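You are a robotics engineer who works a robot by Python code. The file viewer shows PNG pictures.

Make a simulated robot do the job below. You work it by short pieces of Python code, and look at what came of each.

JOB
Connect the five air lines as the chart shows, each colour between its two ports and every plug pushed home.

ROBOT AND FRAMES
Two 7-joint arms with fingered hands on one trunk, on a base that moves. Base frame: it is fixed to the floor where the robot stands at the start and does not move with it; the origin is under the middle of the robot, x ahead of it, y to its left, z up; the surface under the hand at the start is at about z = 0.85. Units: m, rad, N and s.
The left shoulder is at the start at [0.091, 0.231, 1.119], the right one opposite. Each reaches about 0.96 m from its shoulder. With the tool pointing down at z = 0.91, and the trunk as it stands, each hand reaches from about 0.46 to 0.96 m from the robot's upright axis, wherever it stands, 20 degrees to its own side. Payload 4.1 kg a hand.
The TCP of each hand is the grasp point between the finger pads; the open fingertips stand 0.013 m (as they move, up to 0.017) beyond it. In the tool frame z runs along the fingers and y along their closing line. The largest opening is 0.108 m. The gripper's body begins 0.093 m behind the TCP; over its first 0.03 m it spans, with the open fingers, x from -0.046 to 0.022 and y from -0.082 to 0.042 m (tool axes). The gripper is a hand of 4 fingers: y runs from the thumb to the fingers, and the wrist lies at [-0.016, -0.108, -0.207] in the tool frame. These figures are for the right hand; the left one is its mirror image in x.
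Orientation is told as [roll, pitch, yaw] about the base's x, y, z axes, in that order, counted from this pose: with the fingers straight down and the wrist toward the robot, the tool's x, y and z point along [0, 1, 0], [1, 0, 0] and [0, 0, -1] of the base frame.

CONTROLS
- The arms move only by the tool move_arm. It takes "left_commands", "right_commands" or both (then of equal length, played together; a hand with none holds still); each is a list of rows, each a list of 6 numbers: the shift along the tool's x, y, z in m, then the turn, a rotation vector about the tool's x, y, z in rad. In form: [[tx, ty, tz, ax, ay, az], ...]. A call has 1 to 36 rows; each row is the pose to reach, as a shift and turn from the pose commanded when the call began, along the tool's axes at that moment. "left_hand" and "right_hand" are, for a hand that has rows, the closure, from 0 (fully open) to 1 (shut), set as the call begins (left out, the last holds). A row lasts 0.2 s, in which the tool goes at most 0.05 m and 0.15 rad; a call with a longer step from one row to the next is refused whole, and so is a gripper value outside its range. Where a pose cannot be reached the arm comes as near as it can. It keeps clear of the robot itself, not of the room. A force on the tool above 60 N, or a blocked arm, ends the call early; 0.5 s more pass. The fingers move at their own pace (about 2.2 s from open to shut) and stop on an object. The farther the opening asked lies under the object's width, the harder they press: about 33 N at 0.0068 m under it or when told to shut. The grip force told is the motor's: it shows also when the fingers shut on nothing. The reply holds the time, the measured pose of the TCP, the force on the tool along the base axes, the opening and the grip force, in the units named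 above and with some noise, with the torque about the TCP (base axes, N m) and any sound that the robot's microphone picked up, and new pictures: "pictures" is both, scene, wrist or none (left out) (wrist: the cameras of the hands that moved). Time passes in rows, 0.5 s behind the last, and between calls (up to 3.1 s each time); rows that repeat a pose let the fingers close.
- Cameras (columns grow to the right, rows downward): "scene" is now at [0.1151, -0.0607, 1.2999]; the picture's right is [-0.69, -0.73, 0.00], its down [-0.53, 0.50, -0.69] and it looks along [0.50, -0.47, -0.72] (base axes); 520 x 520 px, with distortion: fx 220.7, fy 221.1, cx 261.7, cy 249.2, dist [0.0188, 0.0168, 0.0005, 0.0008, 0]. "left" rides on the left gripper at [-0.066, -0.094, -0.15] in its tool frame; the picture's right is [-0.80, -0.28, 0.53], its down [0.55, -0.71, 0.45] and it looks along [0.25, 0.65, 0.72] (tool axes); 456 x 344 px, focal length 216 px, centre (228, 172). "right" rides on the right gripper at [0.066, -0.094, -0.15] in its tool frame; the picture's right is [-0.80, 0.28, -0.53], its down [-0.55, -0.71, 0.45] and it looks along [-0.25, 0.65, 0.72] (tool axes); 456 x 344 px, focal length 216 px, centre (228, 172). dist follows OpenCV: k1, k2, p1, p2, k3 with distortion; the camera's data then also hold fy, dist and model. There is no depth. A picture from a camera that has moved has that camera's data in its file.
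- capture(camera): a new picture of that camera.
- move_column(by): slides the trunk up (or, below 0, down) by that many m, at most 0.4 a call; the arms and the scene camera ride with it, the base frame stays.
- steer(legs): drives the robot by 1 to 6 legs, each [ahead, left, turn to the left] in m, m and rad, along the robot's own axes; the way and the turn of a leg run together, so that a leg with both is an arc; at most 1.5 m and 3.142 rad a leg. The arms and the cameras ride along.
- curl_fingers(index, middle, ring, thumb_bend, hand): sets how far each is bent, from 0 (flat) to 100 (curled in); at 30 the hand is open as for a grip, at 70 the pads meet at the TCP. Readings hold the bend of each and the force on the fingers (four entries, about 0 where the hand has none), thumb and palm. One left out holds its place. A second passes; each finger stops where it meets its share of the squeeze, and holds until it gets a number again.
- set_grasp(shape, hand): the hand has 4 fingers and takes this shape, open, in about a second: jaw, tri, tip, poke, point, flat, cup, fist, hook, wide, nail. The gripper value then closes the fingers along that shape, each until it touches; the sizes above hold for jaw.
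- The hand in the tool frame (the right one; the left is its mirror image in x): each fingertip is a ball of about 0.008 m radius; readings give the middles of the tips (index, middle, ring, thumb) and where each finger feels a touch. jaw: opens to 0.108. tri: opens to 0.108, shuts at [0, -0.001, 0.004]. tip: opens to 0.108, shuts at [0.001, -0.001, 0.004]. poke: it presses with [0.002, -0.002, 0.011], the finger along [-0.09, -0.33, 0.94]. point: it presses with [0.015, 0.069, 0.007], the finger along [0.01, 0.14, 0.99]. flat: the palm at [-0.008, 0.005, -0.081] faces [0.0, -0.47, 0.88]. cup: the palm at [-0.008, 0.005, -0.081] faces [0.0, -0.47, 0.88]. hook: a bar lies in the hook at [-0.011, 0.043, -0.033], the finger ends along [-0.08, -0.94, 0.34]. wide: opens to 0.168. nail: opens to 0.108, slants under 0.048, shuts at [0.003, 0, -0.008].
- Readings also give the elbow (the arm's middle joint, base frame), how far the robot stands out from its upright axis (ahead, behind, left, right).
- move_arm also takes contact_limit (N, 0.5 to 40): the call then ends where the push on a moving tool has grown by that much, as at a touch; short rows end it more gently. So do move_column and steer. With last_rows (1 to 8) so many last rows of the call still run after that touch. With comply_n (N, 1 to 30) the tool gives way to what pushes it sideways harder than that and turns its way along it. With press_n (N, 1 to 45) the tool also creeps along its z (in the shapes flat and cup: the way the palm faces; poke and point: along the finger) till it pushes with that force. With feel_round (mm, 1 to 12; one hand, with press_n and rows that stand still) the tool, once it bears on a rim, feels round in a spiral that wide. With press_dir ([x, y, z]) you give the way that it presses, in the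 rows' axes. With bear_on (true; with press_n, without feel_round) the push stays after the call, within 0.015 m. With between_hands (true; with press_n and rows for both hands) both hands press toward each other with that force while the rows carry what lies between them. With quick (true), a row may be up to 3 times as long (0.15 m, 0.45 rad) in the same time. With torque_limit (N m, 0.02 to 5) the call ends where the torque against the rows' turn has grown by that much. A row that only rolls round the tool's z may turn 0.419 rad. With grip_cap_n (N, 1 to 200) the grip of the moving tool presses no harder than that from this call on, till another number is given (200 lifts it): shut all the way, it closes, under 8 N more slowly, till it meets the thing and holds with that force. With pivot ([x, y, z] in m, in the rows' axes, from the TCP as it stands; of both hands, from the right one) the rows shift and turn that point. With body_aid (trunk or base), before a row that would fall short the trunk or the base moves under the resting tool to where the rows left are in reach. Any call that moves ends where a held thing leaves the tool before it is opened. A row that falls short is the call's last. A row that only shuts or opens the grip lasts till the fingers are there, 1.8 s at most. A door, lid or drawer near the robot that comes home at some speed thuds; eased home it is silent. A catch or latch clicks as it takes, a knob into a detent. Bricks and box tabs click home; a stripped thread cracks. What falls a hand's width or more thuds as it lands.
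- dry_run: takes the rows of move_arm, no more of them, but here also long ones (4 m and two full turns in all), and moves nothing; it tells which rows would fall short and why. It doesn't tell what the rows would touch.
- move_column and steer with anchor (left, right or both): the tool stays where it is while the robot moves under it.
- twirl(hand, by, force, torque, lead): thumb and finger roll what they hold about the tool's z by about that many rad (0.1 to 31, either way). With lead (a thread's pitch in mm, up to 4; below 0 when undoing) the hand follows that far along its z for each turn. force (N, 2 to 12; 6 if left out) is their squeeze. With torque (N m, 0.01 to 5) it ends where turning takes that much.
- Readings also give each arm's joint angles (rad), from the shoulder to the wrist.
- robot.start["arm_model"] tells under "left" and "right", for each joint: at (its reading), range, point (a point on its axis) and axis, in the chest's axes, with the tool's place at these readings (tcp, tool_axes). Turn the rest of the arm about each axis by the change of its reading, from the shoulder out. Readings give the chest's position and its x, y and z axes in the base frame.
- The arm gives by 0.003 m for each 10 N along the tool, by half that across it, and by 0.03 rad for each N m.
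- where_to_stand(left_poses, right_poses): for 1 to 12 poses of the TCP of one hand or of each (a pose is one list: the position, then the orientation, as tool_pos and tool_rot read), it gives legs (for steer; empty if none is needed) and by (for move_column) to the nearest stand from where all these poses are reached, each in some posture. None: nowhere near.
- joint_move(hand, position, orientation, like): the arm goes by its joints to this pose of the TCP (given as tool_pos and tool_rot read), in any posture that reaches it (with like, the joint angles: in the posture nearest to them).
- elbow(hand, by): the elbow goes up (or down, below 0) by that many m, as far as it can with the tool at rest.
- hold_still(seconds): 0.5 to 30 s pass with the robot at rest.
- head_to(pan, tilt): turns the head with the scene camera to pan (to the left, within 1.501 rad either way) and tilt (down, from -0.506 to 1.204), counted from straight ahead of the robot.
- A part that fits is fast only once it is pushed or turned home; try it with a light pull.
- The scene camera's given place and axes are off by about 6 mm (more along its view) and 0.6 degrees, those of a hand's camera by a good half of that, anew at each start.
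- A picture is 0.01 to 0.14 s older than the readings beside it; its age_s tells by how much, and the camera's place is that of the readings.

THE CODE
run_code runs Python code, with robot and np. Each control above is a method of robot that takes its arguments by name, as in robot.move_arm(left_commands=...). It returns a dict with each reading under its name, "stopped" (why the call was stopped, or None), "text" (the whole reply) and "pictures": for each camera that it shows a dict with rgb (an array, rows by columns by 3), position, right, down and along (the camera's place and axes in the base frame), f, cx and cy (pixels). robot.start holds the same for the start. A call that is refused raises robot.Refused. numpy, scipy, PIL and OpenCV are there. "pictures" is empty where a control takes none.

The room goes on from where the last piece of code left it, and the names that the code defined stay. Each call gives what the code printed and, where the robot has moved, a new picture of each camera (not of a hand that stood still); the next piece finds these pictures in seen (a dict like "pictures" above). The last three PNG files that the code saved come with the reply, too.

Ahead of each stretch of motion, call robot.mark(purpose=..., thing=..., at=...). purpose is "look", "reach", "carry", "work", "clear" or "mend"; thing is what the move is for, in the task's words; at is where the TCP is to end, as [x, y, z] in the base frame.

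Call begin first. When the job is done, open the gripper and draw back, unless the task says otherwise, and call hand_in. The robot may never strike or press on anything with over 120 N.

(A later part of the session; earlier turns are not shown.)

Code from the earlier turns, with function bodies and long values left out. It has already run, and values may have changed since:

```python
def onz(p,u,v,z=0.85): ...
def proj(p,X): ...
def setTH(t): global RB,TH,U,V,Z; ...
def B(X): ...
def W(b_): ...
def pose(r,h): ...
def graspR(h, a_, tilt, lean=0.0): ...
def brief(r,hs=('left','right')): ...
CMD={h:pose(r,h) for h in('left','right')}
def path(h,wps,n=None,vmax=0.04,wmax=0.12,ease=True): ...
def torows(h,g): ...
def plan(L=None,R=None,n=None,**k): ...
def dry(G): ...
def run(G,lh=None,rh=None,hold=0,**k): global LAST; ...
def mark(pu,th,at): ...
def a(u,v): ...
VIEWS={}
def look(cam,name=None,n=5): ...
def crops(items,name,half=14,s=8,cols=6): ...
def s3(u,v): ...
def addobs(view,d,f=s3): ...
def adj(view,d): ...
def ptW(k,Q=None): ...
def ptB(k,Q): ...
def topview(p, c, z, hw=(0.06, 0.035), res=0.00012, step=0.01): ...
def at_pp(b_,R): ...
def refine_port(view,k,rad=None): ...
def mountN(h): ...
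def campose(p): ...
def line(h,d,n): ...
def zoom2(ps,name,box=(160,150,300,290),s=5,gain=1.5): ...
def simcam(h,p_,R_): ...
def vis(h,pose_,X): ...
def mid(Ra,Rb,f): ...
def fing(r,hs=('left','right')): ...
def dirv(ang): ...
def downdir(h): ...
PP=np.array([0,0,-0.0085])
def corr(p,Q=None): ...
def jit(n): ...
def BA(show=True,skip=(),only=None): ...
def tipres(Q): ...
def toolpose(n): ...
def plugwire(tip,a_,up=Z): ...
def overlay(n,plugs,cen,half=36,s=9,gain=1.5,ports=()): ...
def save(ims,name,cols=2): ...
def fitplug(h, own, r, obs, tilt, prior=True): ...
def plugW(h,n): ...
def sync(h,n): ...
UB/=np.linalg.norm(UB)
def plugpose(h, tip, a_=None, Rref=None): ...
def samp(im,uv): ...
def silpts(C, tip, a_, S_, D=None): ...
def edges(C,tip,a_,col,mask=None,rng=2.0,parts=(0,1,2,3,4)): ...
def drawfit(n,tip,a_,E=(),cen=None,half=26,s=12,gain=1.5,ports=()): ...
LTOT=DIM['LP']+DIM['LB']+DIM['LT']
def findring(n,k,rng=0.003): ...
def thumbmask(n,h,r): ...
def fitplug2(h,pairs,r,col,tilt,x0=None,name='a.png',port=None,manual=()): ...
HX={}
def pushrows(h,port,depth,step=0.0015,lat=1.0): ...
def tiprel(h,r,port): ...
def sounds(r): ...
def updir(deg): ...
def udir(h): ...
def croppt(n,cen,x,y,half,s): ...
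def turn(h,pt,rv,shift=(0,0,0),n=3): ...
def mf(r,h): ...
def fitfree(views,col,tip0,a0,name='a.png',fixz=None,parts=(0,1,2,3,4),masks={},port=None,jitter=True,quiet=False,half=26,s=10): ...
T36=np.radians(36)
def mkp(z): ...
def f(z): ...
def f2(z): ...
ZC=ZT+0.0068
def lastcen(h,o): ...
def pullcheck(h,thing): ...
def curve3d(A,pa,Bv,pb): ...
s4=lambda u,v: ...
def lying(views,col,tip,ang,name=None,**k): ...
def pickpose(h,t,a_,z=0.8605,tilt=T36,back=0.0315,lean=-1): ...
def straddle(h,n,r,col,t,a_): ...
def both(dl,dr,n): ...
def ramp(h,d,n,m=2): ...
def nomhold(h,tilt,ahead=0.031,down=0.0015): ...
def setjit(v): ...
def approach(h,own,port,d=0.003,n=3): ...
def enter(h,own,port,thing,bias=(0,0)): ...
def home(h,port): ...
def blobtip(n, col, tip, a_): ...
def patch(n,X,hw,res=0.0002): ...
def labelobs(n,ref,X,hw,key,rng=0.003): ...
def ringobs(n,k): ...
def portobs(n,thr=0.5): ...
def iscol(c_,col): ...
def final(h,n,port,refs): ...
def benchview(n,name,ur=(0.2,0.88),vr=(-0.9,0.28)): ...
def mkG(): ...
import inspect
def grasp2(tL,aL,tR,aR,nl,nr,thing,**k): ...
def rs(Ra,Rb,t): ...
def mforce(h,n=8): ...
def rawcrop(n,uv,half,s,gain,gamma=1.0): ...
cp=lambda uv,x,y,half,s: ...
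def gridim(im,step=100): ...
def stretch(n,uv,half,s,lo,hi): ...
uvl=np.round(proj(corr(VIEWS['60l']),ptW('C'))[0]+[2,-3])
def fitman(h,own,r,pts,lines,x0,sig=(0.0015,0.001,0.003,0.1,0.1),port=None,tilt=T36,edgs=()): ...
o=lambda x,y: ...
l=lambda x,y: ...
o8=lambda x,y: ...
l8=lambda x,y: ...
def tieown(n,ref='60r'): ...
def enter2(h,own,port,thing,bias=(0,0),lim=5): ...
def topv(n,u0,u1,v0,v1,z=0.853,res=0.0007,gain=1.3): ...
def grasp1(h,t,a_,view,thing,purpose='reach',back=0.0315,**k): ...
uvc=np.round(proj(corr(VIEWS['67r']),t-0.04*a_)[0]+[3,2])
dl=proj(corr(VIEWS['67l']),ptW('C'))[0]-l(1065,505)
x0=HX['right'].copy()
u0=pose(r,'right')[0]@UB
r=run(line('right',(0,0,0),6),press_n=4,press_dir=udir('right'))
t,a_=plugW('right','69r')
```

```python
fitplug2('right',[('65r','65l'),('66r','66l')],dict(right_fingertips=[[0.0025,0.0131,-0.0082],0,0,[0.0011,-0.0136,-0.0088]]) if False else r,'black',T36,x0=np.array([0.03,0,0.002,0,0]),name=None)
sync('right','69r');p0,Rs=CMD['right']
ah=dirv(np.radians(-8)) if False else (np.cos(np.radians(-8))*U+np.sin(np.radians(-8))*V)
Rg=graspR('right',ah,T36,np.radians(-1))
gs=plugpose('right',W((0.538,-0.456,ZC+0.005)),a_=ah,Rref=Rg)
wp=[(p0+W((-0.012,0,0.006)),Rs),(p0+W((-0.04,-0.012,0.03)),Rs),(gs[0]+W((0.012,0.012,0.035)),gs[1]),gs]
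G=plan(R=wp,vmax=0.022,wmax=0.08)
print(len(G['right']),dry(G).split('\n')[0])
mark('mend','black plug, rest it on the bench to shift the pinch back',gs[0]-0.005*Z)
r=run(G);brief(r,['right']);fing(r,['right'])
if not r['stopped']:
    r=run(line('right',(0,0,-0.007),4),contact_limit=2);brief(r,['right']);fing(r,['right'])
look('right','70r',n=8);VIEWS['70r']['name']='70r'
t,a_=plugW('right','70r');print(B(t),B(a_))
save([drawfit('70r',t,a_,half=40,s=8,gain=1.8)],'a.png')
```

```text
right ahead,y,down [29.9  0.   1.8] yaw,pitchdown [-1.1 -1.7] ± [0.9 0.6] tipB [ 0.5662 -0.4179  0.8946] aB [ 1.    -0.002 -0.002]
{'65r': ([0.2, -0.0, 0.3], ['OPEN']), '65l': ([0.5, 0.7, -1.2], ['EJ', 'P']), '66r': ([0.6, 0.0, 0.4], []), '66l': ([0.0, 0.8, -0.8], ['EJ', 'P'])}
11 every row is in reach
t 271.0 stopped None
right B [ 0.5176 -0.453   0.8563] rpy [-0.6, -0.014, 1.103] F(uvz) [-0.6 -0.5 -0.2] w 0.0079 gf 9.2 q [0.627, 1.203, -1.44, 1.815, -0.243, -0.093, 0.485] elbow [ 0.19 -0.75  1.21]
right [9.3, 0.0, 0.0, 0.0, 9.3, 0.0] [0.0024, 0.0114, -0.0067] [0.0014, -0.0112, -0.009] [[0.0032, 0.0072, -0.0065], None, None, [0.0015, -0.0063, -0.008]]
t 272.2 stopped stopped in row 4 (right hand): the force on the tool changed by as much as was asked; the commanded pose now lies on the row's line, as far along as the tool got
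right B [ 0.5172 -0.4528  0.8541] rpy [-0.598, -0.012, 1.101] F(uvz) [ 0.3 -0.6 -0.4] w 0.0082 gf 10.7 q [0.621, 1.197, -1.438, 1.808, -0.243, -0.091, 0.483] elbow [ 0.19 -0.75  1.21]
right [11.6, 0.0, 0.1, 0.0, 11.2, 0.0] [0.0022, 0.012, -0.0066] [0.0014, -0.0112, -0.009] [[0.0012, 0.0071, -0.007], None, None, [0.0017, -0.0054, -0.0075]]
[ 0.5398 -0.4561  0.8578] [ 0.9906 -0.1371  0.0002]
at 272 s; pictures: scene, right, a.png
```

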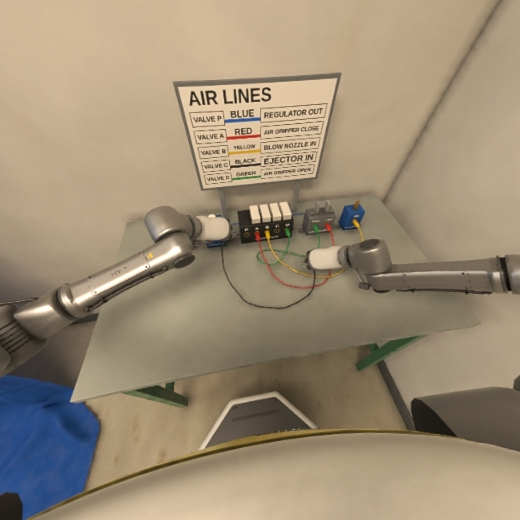

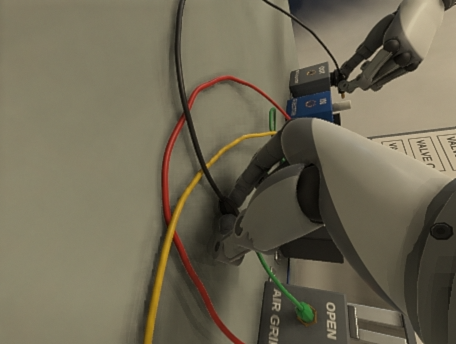

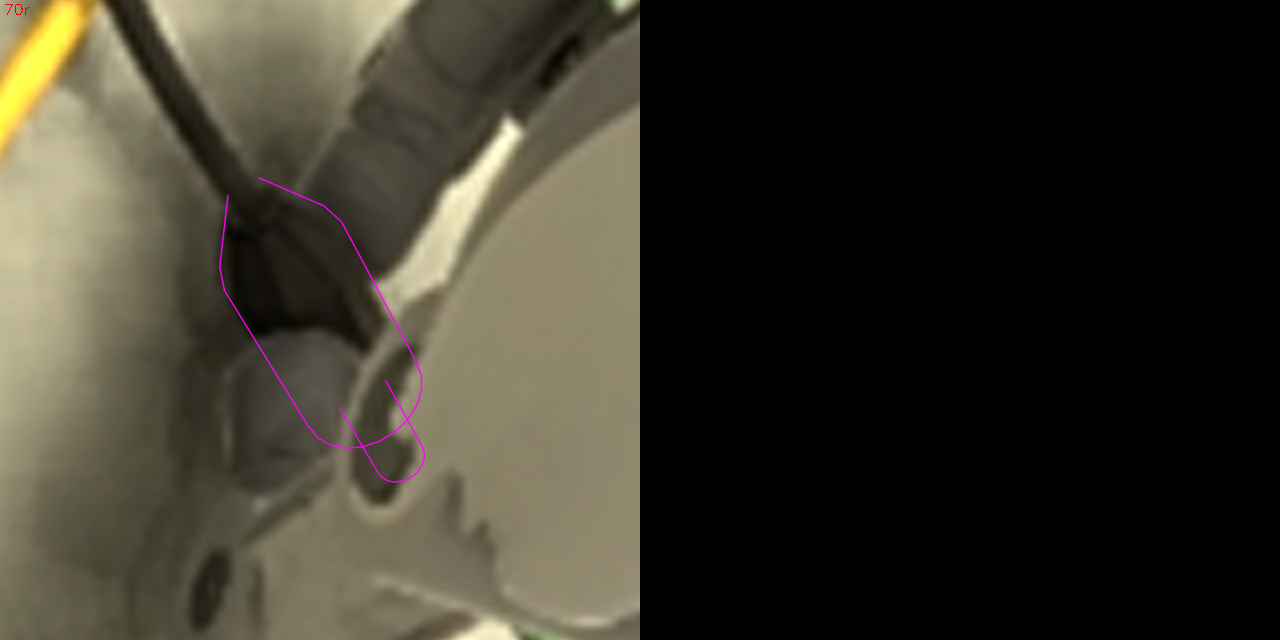

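```python
T29=np.radians(29)
sync('right','70r');p0,Rs=CMD['right']
tg=np.array([t[0],t[1],ZC])+0.003*a_
g=pickpose('right',tg,a_,z=0.862,tilt=T29,back=0.037)
print(B(g[0])-B(p0))
mark('mend','black plug, shift the pinch back',g[0])
G={'right':[(p0,Rs),(p0+0.0007*Z,Rs),((p0+g[0])/2+0.001*Z,rs(Rs,g[1],0.5)),g]}
r=run(G,rh=0.77);brief(r,['right']);fing(r,['right'])
look('right','71r',n=8);look('left','71l',n=8)
for n in('71l','71r'):VIEWS[n]['name']=n
t,a_,ims=fitfree(['71r'],'black',tg,a_,fixz=ZC,name=None,half=40,s=8,jitter=False)
setjit('71l');ims.append(drawfit('71l',t,a_,half=20,s=16));save(ims,'a.png',2)
pt,Rt=toolpose('71r');ft=np.array(r['right_fingertips']);m=pt+Rt@((ft[0]+ft[3])/2);print('pinch rel. tip (along, left, up)',np.round([(m-t)@a_*1000,(m-t)@np.cross(Z,a_)*1000,(m-t)[2]*1000],1))
```

```text
[-0.0067  0.0015  0.0007]
t 274.3 stopped None
right B [ 0.5089 -0.4519  0.8556] rpy [-0.508, -0.018, 1.079] F(uvz) [-0.1  0.1  0.4] w 0.0245 gf 0.1 q [0.728, 1.218, -1.56, 1.827, -0.162, -0.082, 0.534] elbow [ 0.21 -0.75  1.23]
right [0.1, 0.0, 0.0, 0.0, 0.0, 0.0] [0.0009, 0.0214, -0.0067] [0.0, -0.0209, -0.0091] None
tip [ 0.544  -0.4481  0.8571] a [0.998 0.06  0.   ] yaw 3.4 n [5] rms 0.35 
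pinch rel. tip (along, left, up) [-39.5  -1.7   5.4]
at 274 s; pictures: scene, right, a.png
```

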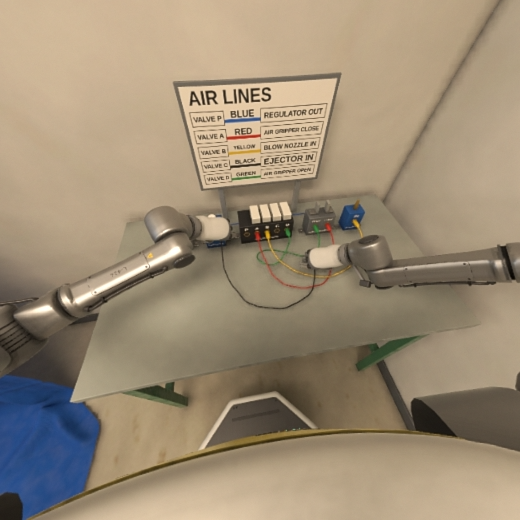

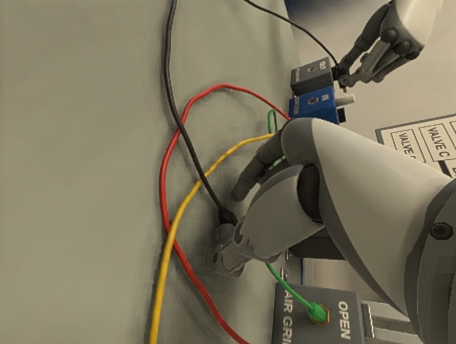

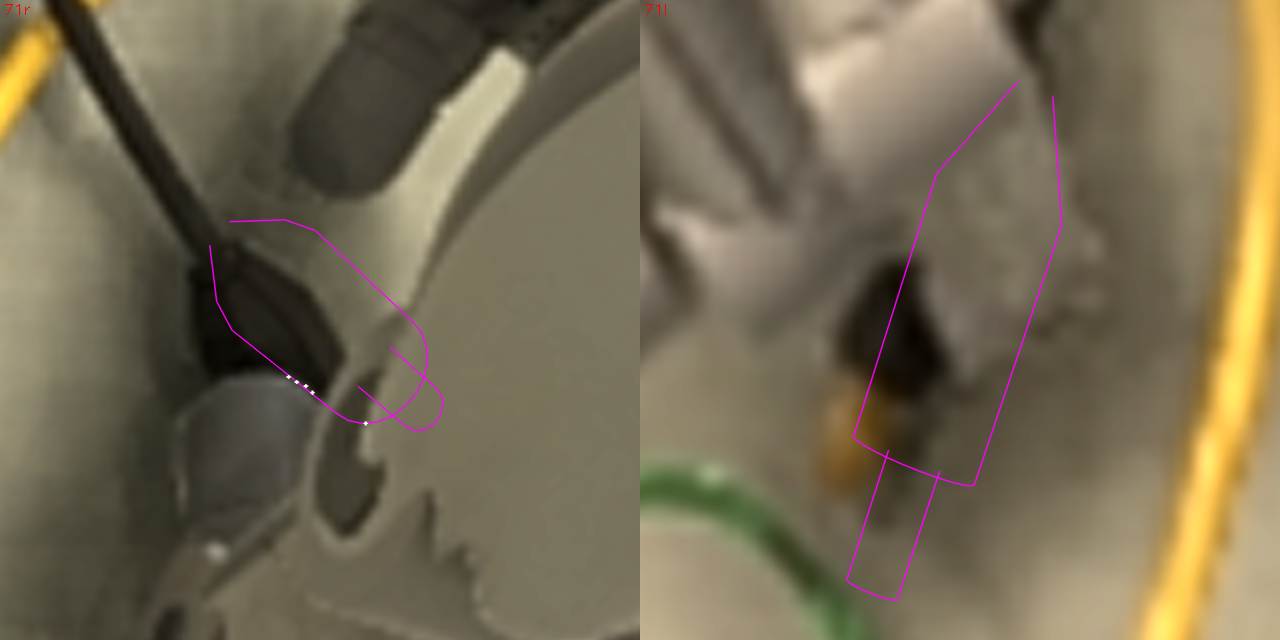

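```python
cen=t-0.027*a_
rear=onz(corr(VIEWS['71r']),*croppt('71r',cen,212,258,40,8),ZC)
tipl=croppt('71l',cen,843-640,488,20,16)+[1.2,0.8]
Cl=corr(VIEWS['71l'])
best=min(((np.linalg.norm(proj(Cl,rear+LTOT*(np.cos(y)*U+np.sin(y)*V))[0]-tipl),y) for y in np.radians(np.arange(-40,20,0.5))));print(B(rear),best[0],np.degrees(best[1]))
a0=np.cos(best[1])*U+np.sin(best[1])*V
t,a_,ims=fitfree2(['71r'],'black',rear+LTOT*a0,a0,fixz=ZC,name=None,half=25,s=12,jitter=False,masks={'71r':thumbmask('71r','right',r)})
ims.append(drawfit('71l',t,a_,half=25,s=12));save(ims,'a.png',2)
print('pinch rel. tip (along, left, up)',np.round([(m-t)@a_*1000,(m-t)@np.cross(Z,a_)*1000,(m-t)[2]*1000],1))
```

```text
[ 0.4941 -0.4542  0.8571] 1.9881415999057879 -13.5
tip [ 0.5413 -0.4653  0.8571] a [ 0.974 -0.226  0.   ] yaw -13.1 n [3] rms 0.06 
pinch rel. tip (along, left, up) [-38.7   4.5   5.4]
at 274 s; pictures: a.png
```

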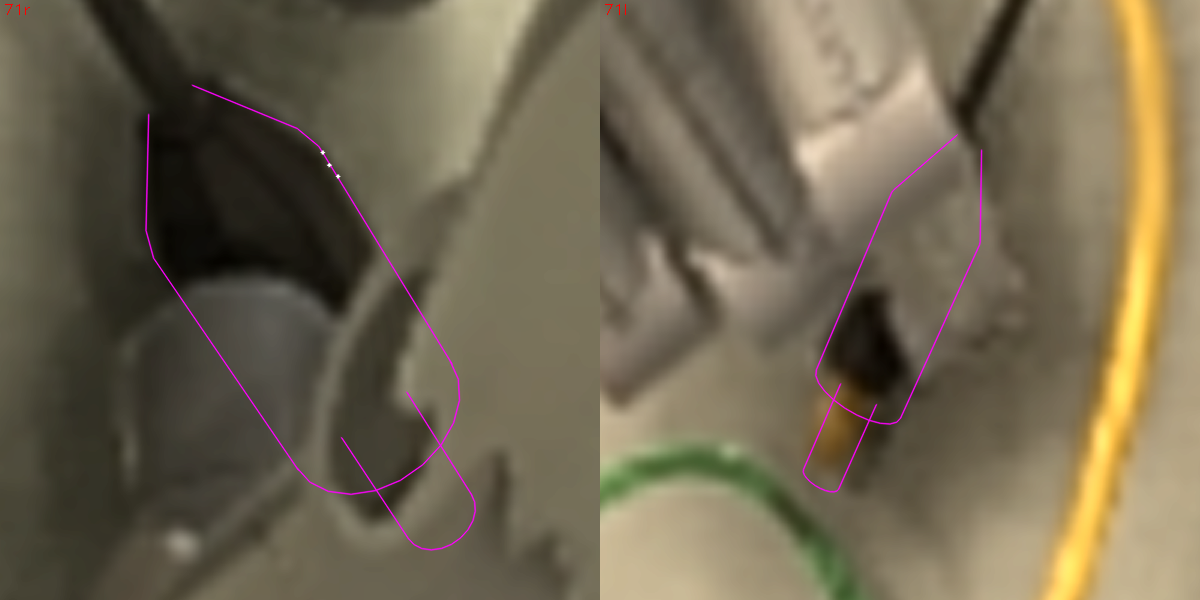

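```python
sync('right','71r');p0,Rs=CMD['right']
Rg=graspR('right',a_,T29,np.radians(-1))
mloc=(ft[0]+ft[3])/2
tgt=t-0.0365*a_+0.0030*Z
g=(tgt-Rg@mloc,Rg);print(B(g[0])-B(p0))
mark('mend','black plug, pinch at the rear of its body',g[0])
G={'right':[((p0+g[0])/2+0.001*Z,rs(Rs,Rg,0.5)),g,g]}
r=run(G);brief(r,['right']);fing(r,['right'])
r=run(line('right',(0,0,0),5),rh=1.0,grip_cap_n=10);brief(r,['right']);fing(r,['right'])
mark('carry','black line to valve C',ptW('C')-0.04*UB)
RRf=graspR('right',UB,T29,np.radians(4))
G=plan(R=[(CMD['right'][0]+0.014*Z,Rg),at_pp((0.525,-0.432,0.893),rs(Rg,RRf,0.8)),at_pp((0.533,-0.42,0.898),RRf)],n=7)
r=run(G);brief(r,['right']);fing(r,['right'])
look('right','72r',n=8);look('left','72l',n=8)
for n in('72l','72r'):VIEWS[n]['name']=n
fitplug2('right',[('72r','72l')],r,'black',T29,x0=np.array([0.036,0,0.003,0,0]))
```

```text
[ 0.001  -0.0053 -0.0024]
t 275.4 stopped None
right B [ 0.5111 -0.4573  0.8539] rpy [-0.503, -0.02, 0.993] F(uvz) [0.3 1.  0.1] w 0.0245 gf 0.1 q [0.688, 1.213, -1.518, 1.843, -0.155, -0.155, 0.567] elbow [ 0.2  -0.75  1.22]
right [0.0, 0.0, 0.0, 0.0, 0.6, 0.1] [0.0009, 0.0214, -0.0067] [0.0, -0.0209, -0.0091] [None, None, None, [0.0054, -0.0176, 0.001]]
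t 277.1 stopped None
right B [ 0.511  -0.4574  0.8539] rpy [-0.503, -0.02, 0.993] F(uvz) [-0.4 -0.8  2. ] w 0.0109 gf 4.9 q [0.688, 1.215, -1.518, 1.843, -0.155, -0.155, 0.567] elbow [ 0.2  -0.75  1.23]
right [4.5, 0.0, 0.0, 0.1, 4.3, 0.0] [0.0031, 0.0135, -0.0077] [0.001, -0.0128, -0.0087] [[0.0029, 0.0084, -0.0071], None, None, [0.0024, -0.006, -0.0081]]
t 279.2 stopped None
right B [ 0.5392 -0.4184  0.8906] rpy [-0.505, 0.072, 1.224] F(uvz) [-0.6 -0.2  0.4] w 0.01 gf 4.5 q [1.107, 1.173, -1.899, 1.845, -0.042, -0.073, 0.504] elbow [ 0.28 -0.72  1.29]
right [3.4, 0.0, 0.1, 0.0, 3.5, 0.0] [0.0019, 0.0129, -0.0085] [0.001, -0.0128, -0.0087] [[0.002, 0.008, -0.0076], None, None, [0.0022, -0.0069, -0.0086]]
right ahead,y,down [34.1  0.1  2.7] yaw,pitchdown [-1.7 -0.9] ± [1.6 1.3] tipB [ 0.5679 -0.42    0.8946] aB [ 1.    -0.026  0.017]
{'72r': ([0.4, -0.6, 0.1], ['D']), '72l': ([-0.2, 0.8, -0.4], ['EJ'])}
at 279 s; pictures: scene, right, a.png
```

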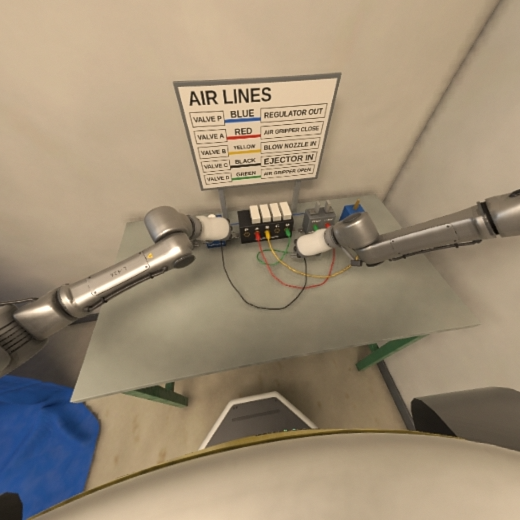

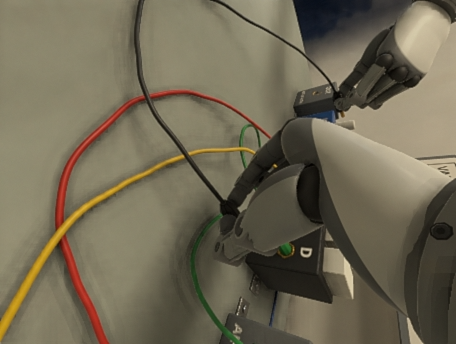

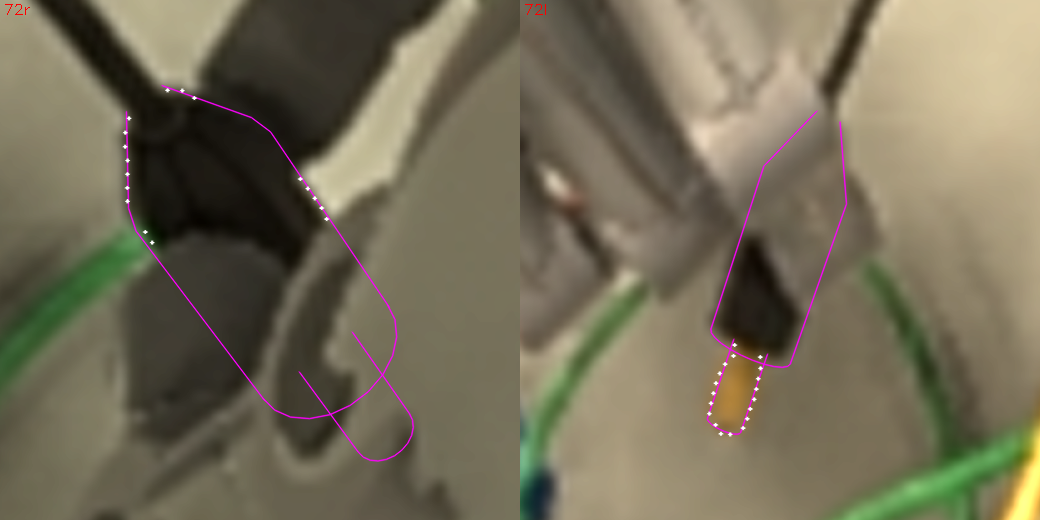

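```python
sync('right','72r')
gR=plugpose('right',ptW('C')-0.005*UB,Rref=RRf);ppR=B(gR[0]+gR[1]@PP);print(ppR)
off=W((-0.008,0,0.007))
G=plan(R=[at_pp((0.552,-0.395,0.925),gR[1]),at_pp((0.585,ppR[1]-0.003,0.928),gR[1]),(gR[0]+off,gR[1])],vmax=0.02)
G['right']+=[(gR[0]+0.35*off,gR[1]),gR]
mark('carry','black line to valve C',gR[0])
r=run(G,rh=1.0,grip_cap_n=12);brief(r,['right']);fing(r,['right'])
look('left','73l',n=12);look('right','73r',n=12)
for n in('73l','73r'):VIEWS[n]['name']=n
setjit('73l');tieown('73r')
t,a_=plugW('right','73r');print((B(t-ptW('C'))*1000).round(1),B(a_).round(3))
uvc=np.round(proj(corr(VIEWS['73r']),t-0.04*a_)[0]+[3,2])
save([gridim(stretch('73r',uvc,20,20,8,65)),gridim(stretch('73l',uvl,10,40,10,100))],'a.png',2)
save([drawfit('73r',t,a_,half=25,s=12,gain=3.5,ports=['C']),drawfit('73l',t,a_,half=25,s=12,gain=2.2,ports=['C','B'],cen=t-0.015*a_)],'b.png')
```

```text
[ 0.6148 -0.3509  0.9051]
t 282.2 stopped None
right B [ 0.6192 -0.3522  0.8992] rpy [-0.49, 0.066, 1.251] F(uvz) [-0.4 -0.5 -0.6] w 0.0103 gf 5.2 q [1.295, 0.944, -2.011, 1.628, 0.115, 0.009, 0.552] elbow [ 0.35 -0.65  1.3 ]
right [4.5, 0.0, 0.0, 0.1, 4.5, 0.0] [0.0031, 0.0127, -0.0083] [0.001, -0.0128, -0.0087] [[0.0027, 0.0082, -0.0083], None, None, [0.0025, -0.0063, -0.0081]]
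73r lD 0.99 -1.4000000000000001 -1.0
['D', 'lD'] [np.float64(0.5), np.float64(1.3), np.float64(1.0)]
[-5.3 -0.9  1. ] [1. 0. 0.]
at 282 s; pictures: scene, right, a.png, b.png
```

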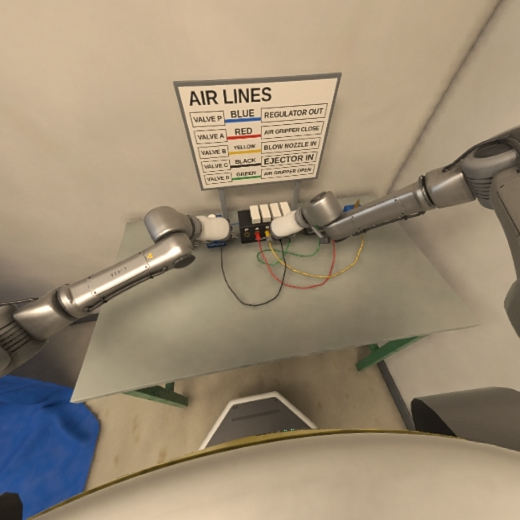

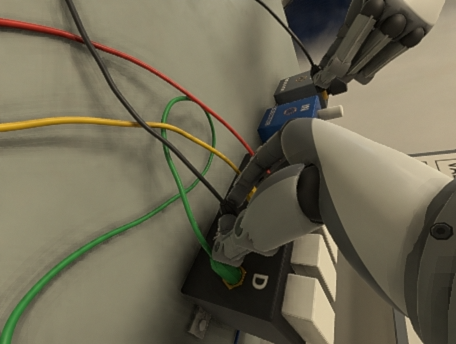

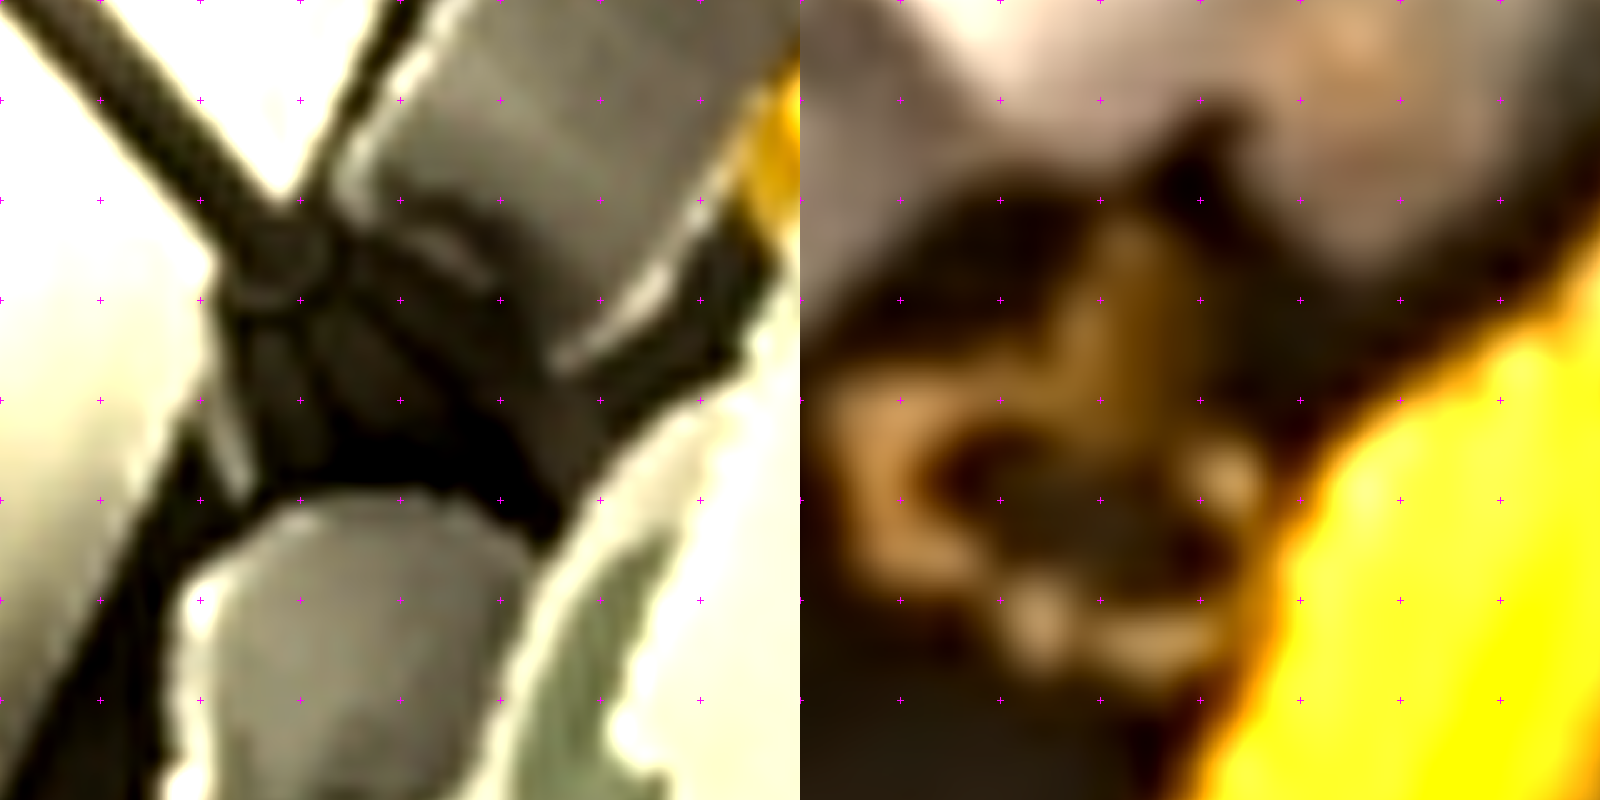

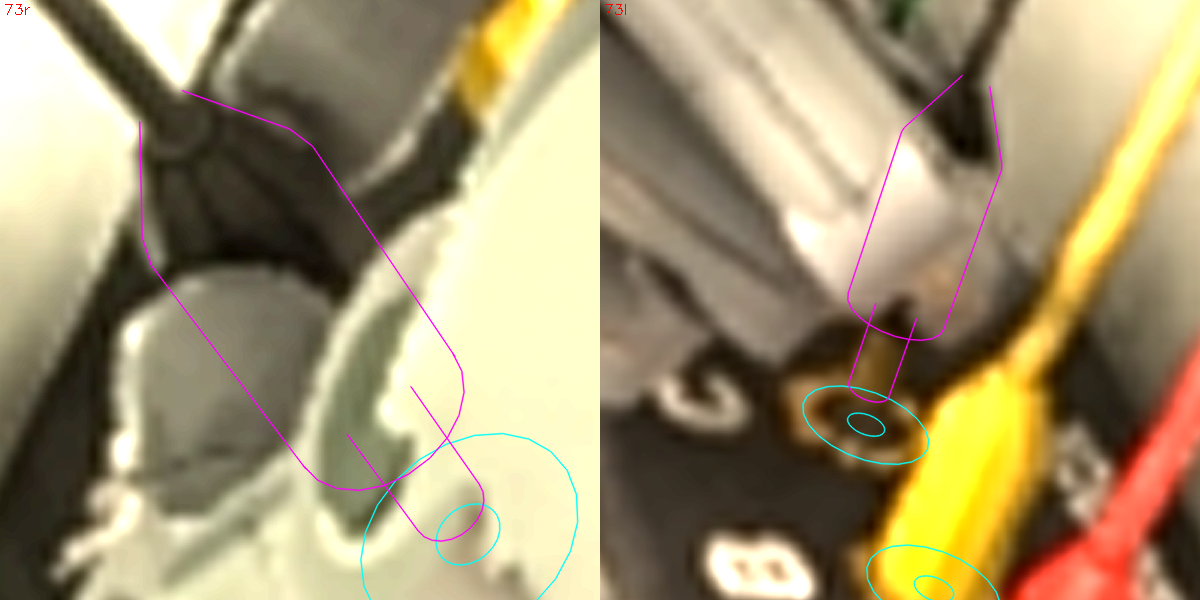

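```python
dl=proj(corr(VIEWS['73l']),ptW('C'))[0]-l(1068,510)
x0=HX['right'].copy()
t,a_=fitman('right','73r',r,[('73r',LTOT,o(280,252),0.6)],[('73l',l(1150,260)+dl,0.3),('73l',l(1100,410)+dl,0.3)],x0,sig=(0.001,0.0006,0.001,0.025,0.03),port='C',tilt=T29,
  edgs=[('73r',2,o(220,300),0.4),('73r',2,o(228,390),0.6),('73r',2,o(380,232),0.4),('73r',2,o(480,290),0.6),('73r',1,o(555,370),0.4)])
r,dep=enter2('right','73r','C','black plug into valve C',bias=(-0.0002,0.0),lim=4)
look('left','74l',n=10);look('right','74r',n=10)
for n in('74l','74r'):VIEWS[n]['name']=n
setjit('74l');tieown('74r')
t,a_=plugW('right','74r');print((B(t-ptW('C'))*1000).round(1),B(a_).round(3))
save([gridim(stretch('74r',uvc,40,10,8,100)),gridim(stretch('74l',uvl+[3,-8],20,20,10,140))],'a.png',2)
```

```text
ahead,y,down [35.2  0.2  2.4] yaw,pitchdown [-1.4  1. ] aB [ 0.999  0.003 -0.033] res [ 1.1  0.1 -0.4  0.2  1.1 -1.  -0.7  0.4  0.1 -0.7  0.4  0.8 -1.1  0.2]
tip - port [-4.7 -0.8 -0.2] ± [0.5 0.8 0.4]
correction [-0.   0.6  0.2]
t 285.0 stopped stopped in row 11 (right hand): the force on the tool changed by as much as was asked; the commanded pose now lies on the row's line, as far along as the tool got
right B [ 0.6272 -0.3508  0.8991] rpy [-0.491, 0.066, 1.249] F(uvz) [-1.2 -1.3 -0.4] w 0.0098 gf 7.7 q [1.302, 0.929, -2.016, 1.599, 0.127, 0.026, 0.553] elbow [ 0.35 -0.64  1.3 ]
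right [6.9, 0.0, 0.0, 0.0, 8.3, 0.0] [0.0031, 0.0127, -0.0083] [0.001, -0.0128, -0.0087] [[0.0028, 0.0078, -0.0078], None, None, [-0.0014, -0.0062, -0.0061]]
depth mm 4.1 []
74r lD 0.99 -0.6000000000000001 0.0
['D', 'lD'] [np.float64(0.1), np.float64(0.6), np.float64(0.1)]
[ 3.4 -0.3 -0.5] [ 0.999  0.003 -0.033]
at 285 s; pictures: scene, right, a.png
```

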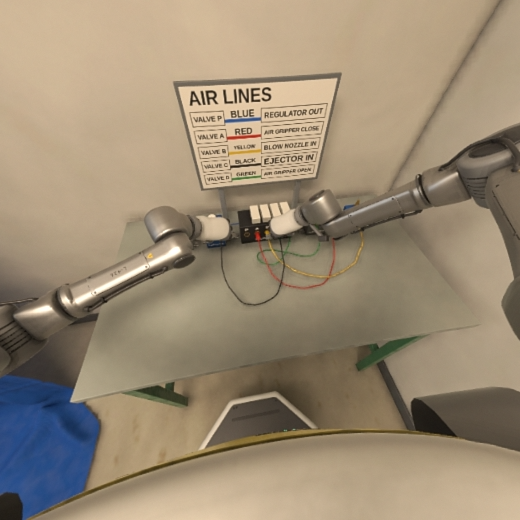

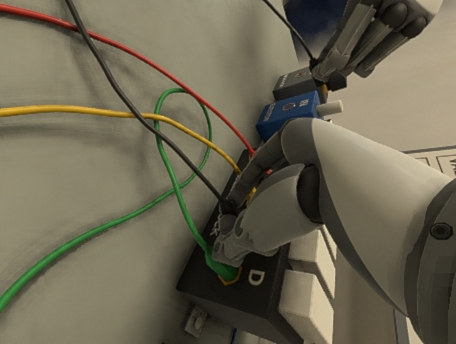

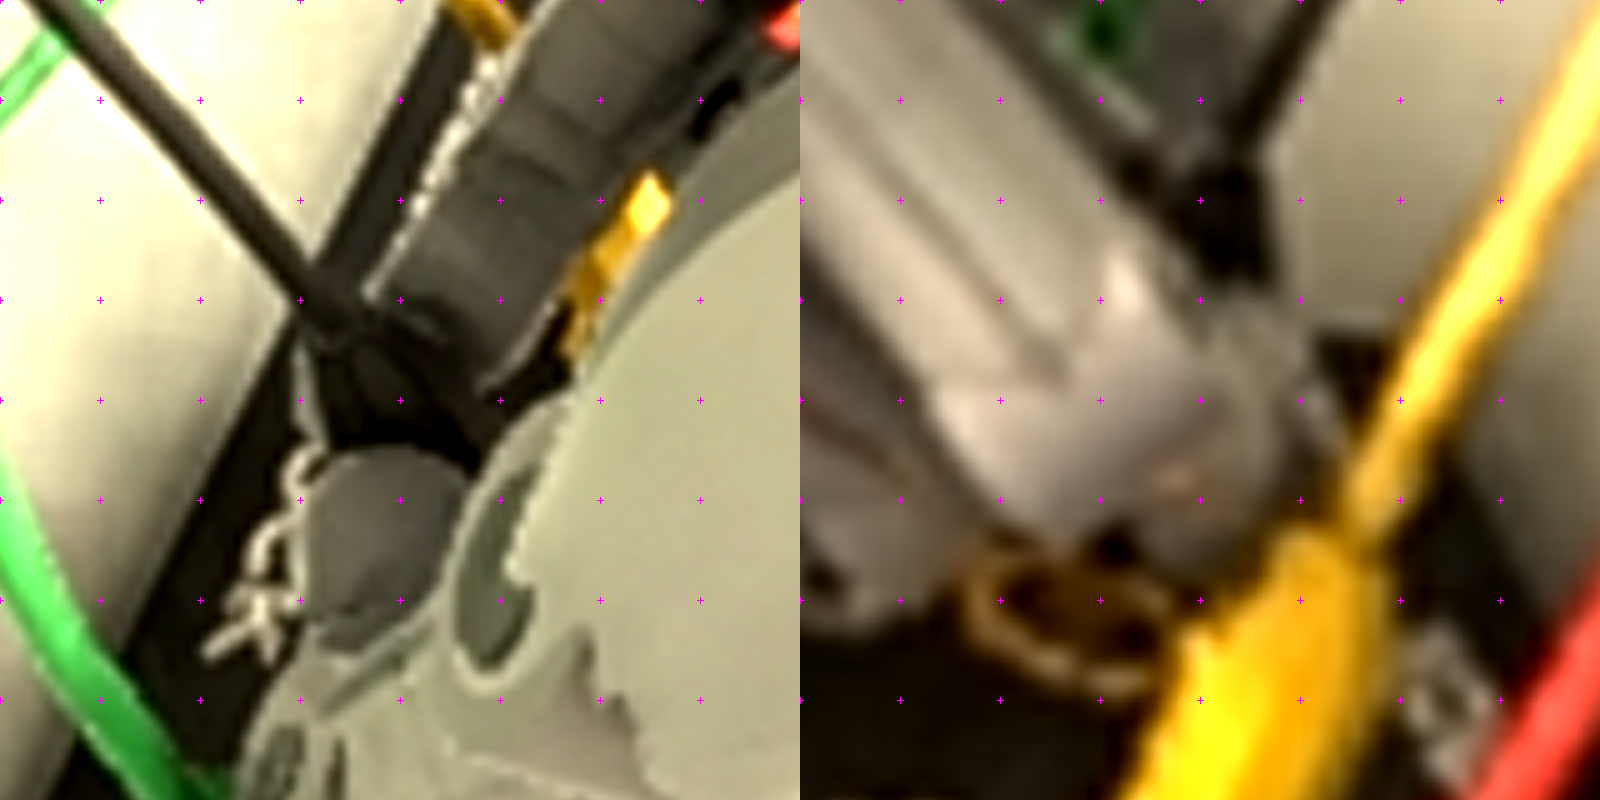

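```python
sync('right','74r')
mark('work','black plug into valve C, press home',CMD['right'][0]+0.01*UB)
h='right'
r=run(line(h,(0,0,0),7),rh=1.0,grip_cap_n=25,press_n=20,press_dir=udir(h));brief(r,[h]);fing(r,[h]);print(mf(r,h),tiprel(h,r,'C'),sounds(r),'torque',B(r['right_wrist_torque']).round(3))
if sounds(r): r=pullcheck('right','black plug in valve C');fing(r,['right'])
```

```text
t 286.9 stopped None
right B [ 0.6342 -0.3519  0.8985] rpy [-0.486, 0.065, 1.253] F(uvz) [-19.5  -3.8   1.4] w 0.0113 gf 24.6 q [1.314, 0.906, -2.032, 1.553, 0.145, 0.065, 0.555] elbow [ 0.36 -0.63  1.3 ]
right [29.4, 0.0, 0.1, 0.1, 28.0, 0.0] [0.0025, 0.0108, -0.0087] [0.001, -0.0128, -0.0087] [[0.0009, 0.0066, -0.0056], None, None, [-0.001, -0.0084, -0.005]]
[-13.3  -2.8   1.7] [11.  -0.6 -0.4] [] torque [ 0.005 -0.073 -0.01 ]
at 287 s; pictures: scene, right
```

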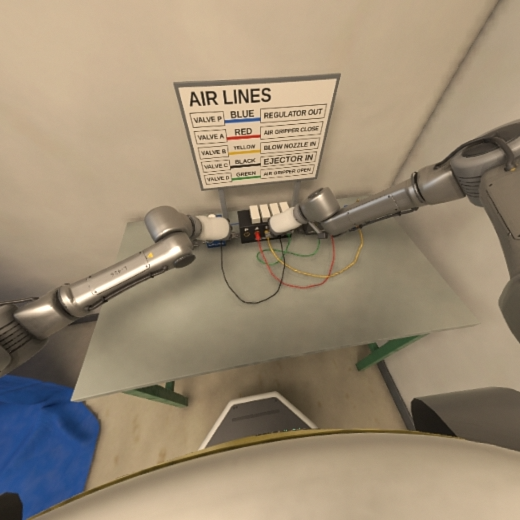

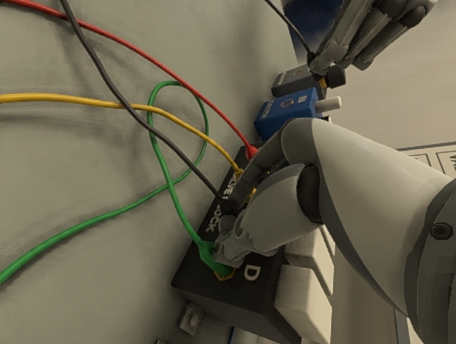

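```python
look('left','75l',n=10);look('right','75r',n=10)
for n in('75l','75r'):VIEWS[n]['name']=n
setjit('75l');tieown('75r')
t,a_=plugW('right','75r');print((B(t-ptW('C'))*1000).round(1),B(a_).round(3))
save([gridim(stretch('75r',uvc,40,10,8,100)),gridim(stretch('75l',uvl+[3,-8],20,20,10,140))],'a.png',2)
th=ptW('C')+0.0132*UB
save([drawfit('75r',th,UB,half=25,s=12,gain=3.5,ports=['C']),drawfit('75l',th,UB,half=25,s=12,gain=2.2,ports=['C','B'],cen=th-0.025*a_)],'b.png')
```

```text
75r lD 0.99 -1.2000000000000002 -0.8
['lD'] [np.float64(0.3), np.float64(1.0), np.float64(0.8)]
[10.5 -0.6 -0.1] [ 0.999  0.007 -0.038]
at 287 s; pictures: a.png, b.png
```

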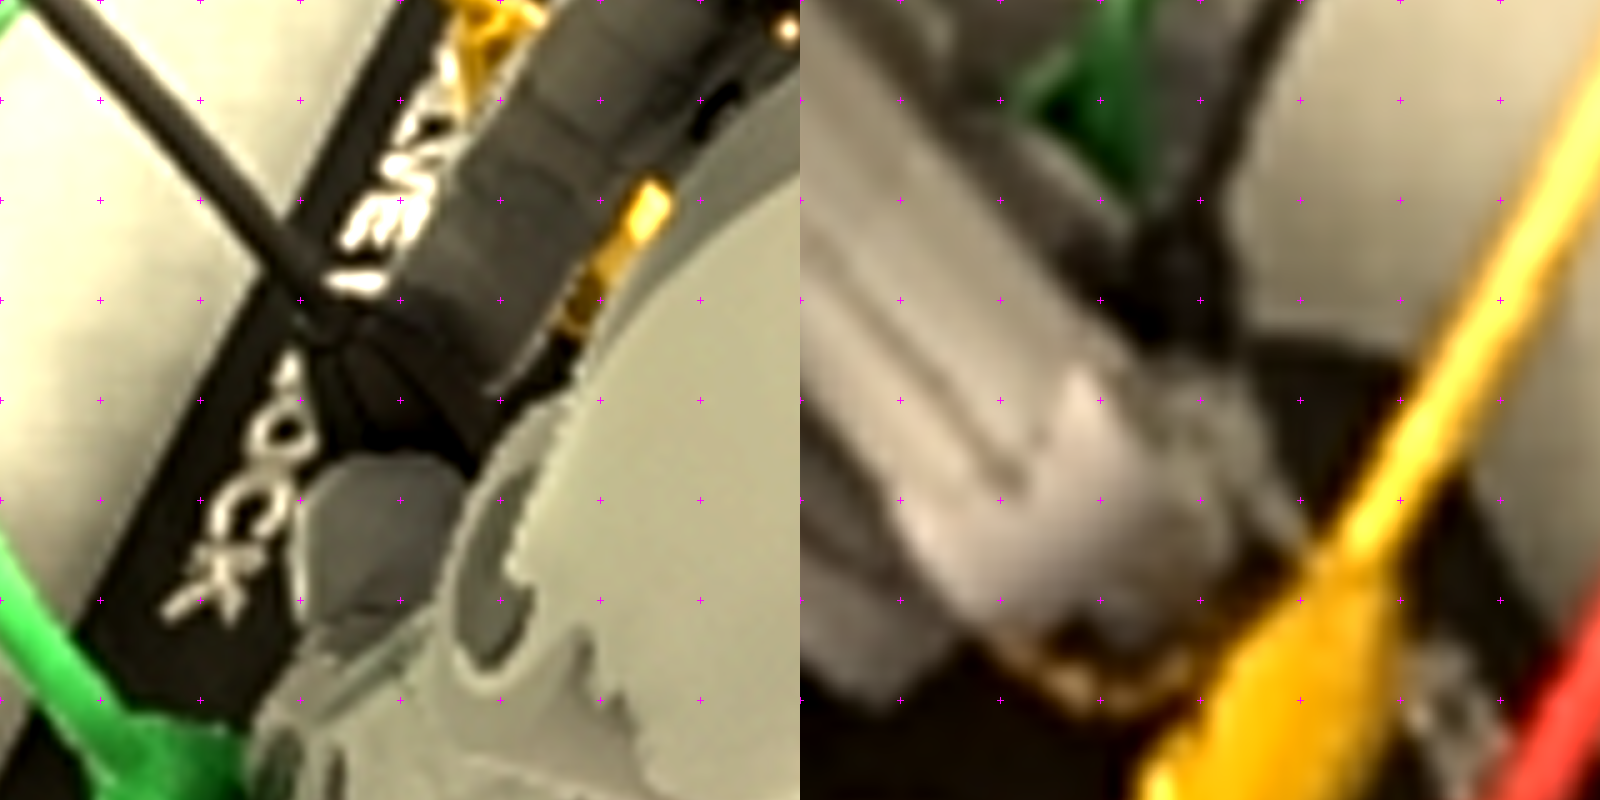

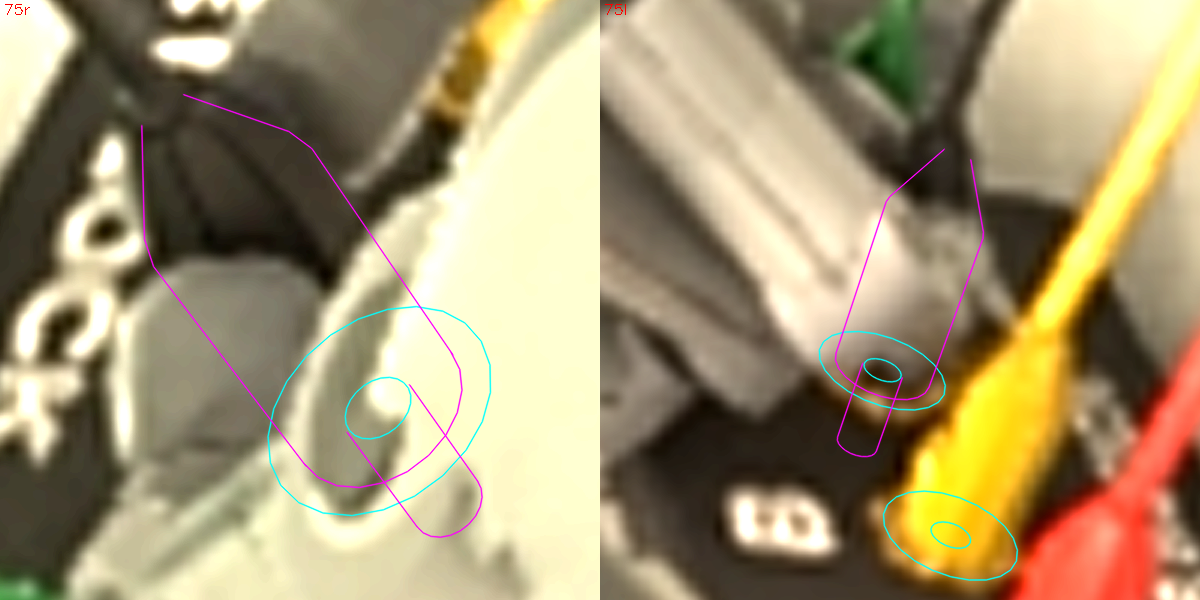

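```python
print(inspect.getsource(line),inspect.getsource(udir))
mark('work','black plug into valve C, press home',CMD['right'][0]+0.003*UB)
p0,Rs=CMD[h]
r=run({h:[(p0-0.0005*V,Rs)]*6},press_n=26,press_dir=udir(h));brief(r,[h]);fing(r,[h]);print(mf(r,h),tiprel(h,r,'C'),sounds(r),'torque',B(r['right_wrist_torque']).round(3))
if sounds(r): r=pullcheck('right','black plug in valve C');fing(r,['right'])
```

```text
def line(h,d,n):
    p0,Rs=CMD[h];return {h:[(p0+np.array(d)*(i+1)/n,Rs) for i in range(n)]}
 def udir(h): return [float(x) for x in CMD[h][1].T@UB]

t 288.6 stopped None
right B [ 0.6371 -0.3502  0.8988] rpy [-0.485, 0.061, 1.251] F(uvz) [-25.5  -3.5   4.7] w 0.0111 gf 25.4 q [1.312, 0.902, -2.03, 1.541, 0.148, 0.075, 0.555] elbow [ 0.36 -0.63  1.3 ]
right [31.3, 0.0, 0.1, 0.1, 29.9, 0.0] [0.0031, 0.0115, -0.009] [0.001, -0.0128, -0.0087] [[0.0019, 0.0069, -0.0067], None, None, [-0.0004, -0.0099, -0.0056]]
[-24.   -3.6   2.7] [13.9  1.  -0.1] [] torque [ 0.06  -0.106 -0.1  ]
at 289 s; pictures: scene
```

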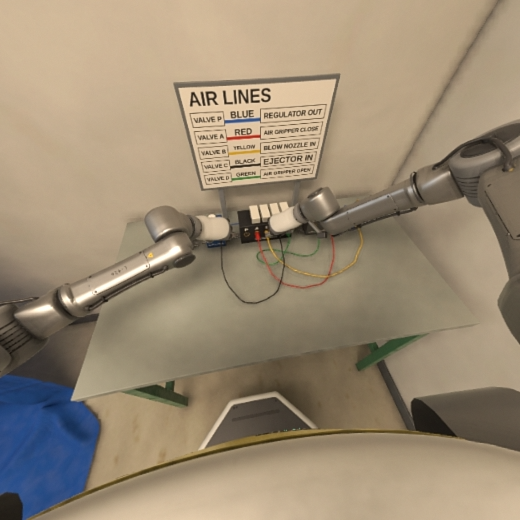

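```python
print(r['text'][r['text'].find('right_tool_pos'):][:1800])
look('left','76l',n=10);look('right','76r',n=10)
for n in('76l','76r'):VIEWS[n]['name']=n
setjit('76l');tieown('76r')
t,a_=plugW('right','76r');print((B(t-ptW('C'))*1000).round(1),B(a_).round(3))
save([gridim(stretch('76r',uvc+[0,20],50,8,8,100)),gridim(stretch('76l',uvl+[3,-3],25,16,10,140))],'a.png',2)
save([drawfit('76r',th,UB,half=25,s=12,gain=3.5,ports=['C']),drawfit('76l',th,UB,half=25,s=12,gain=2.2,ports=['C','B'],cen=th-0.025*a_),drawfit('76r',ptW('D')+0.0132*UB,UB,half=25,s=12,gain=2.5,ports=['D']),drawfit('76l',ptW('B')+0.0132*UB,UB,half=25,s=12,gain=1.5,ports=['C','B'])],'b.png',2)
```

```text
right_tool_pos: [0.4789, -0.547, 0.8988]
right_tool_rot: [-0.485, 0.061, 1.251]
right_wrist_force: [-25.2, 5.4, 4.7]
right_mean force: [-23.81, 4.86, 2.67]
right_wrist_torque: [0.02, -0.12, -0.1]
right_width: 0.0111
right_grip_force: 25.4
right_shape: nail
right_bend: [73.0, 100.0, 100.0, 24.0]
right_finger forces: [31.3, 0.0, 0.1, 0.1, 29.9, 0.0]
right_fingertips: [[0.0031, 0.0115, -0.009], [-0.0095, -0.0025, -0.0625], [-0.0276, -0.0043, -0.0712], [0.001, -0.0128, -0.0087]]
right_touch: [[0.0019, 0.0069, -0.0067], -, -, [-0.0004, -0.0099, -0.0056]]
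right_joint angles: [1.312, 0.902, -2.03, 1.541, 0.148, 0.075, 0.555]
right_elbow: [0.1194, -0.7186, 1.3031]
right joints allow a turn about the tool's z of: [2.967, -4.538]
trunk travel left (down, up): [-0.831, 0.109]
robot x, y, heading: [-0.0999, -0.151, -0.363]
stands out: [0.704, 0.289, 0.493, 0.535]
chest position: [-0.0999, -0.1548, 1.3236]
chest axes: [[0.9351, -0.3544, -0.0004], [0.3544, 0.9351, 0.0009], [0.0, -0.001, 1.0]]
head pan, tilt: [-0.148, 0.901]
76r lD 0.99 -0.2 0.4
['lD'] [np.float64(-0.1), np.float64(0.2), np.float64(-0.2)]
[13.  -0.1 -0.2] [ 0.999  0.007 -0.038]
at 289 s; pictures: a.png, b.png
```

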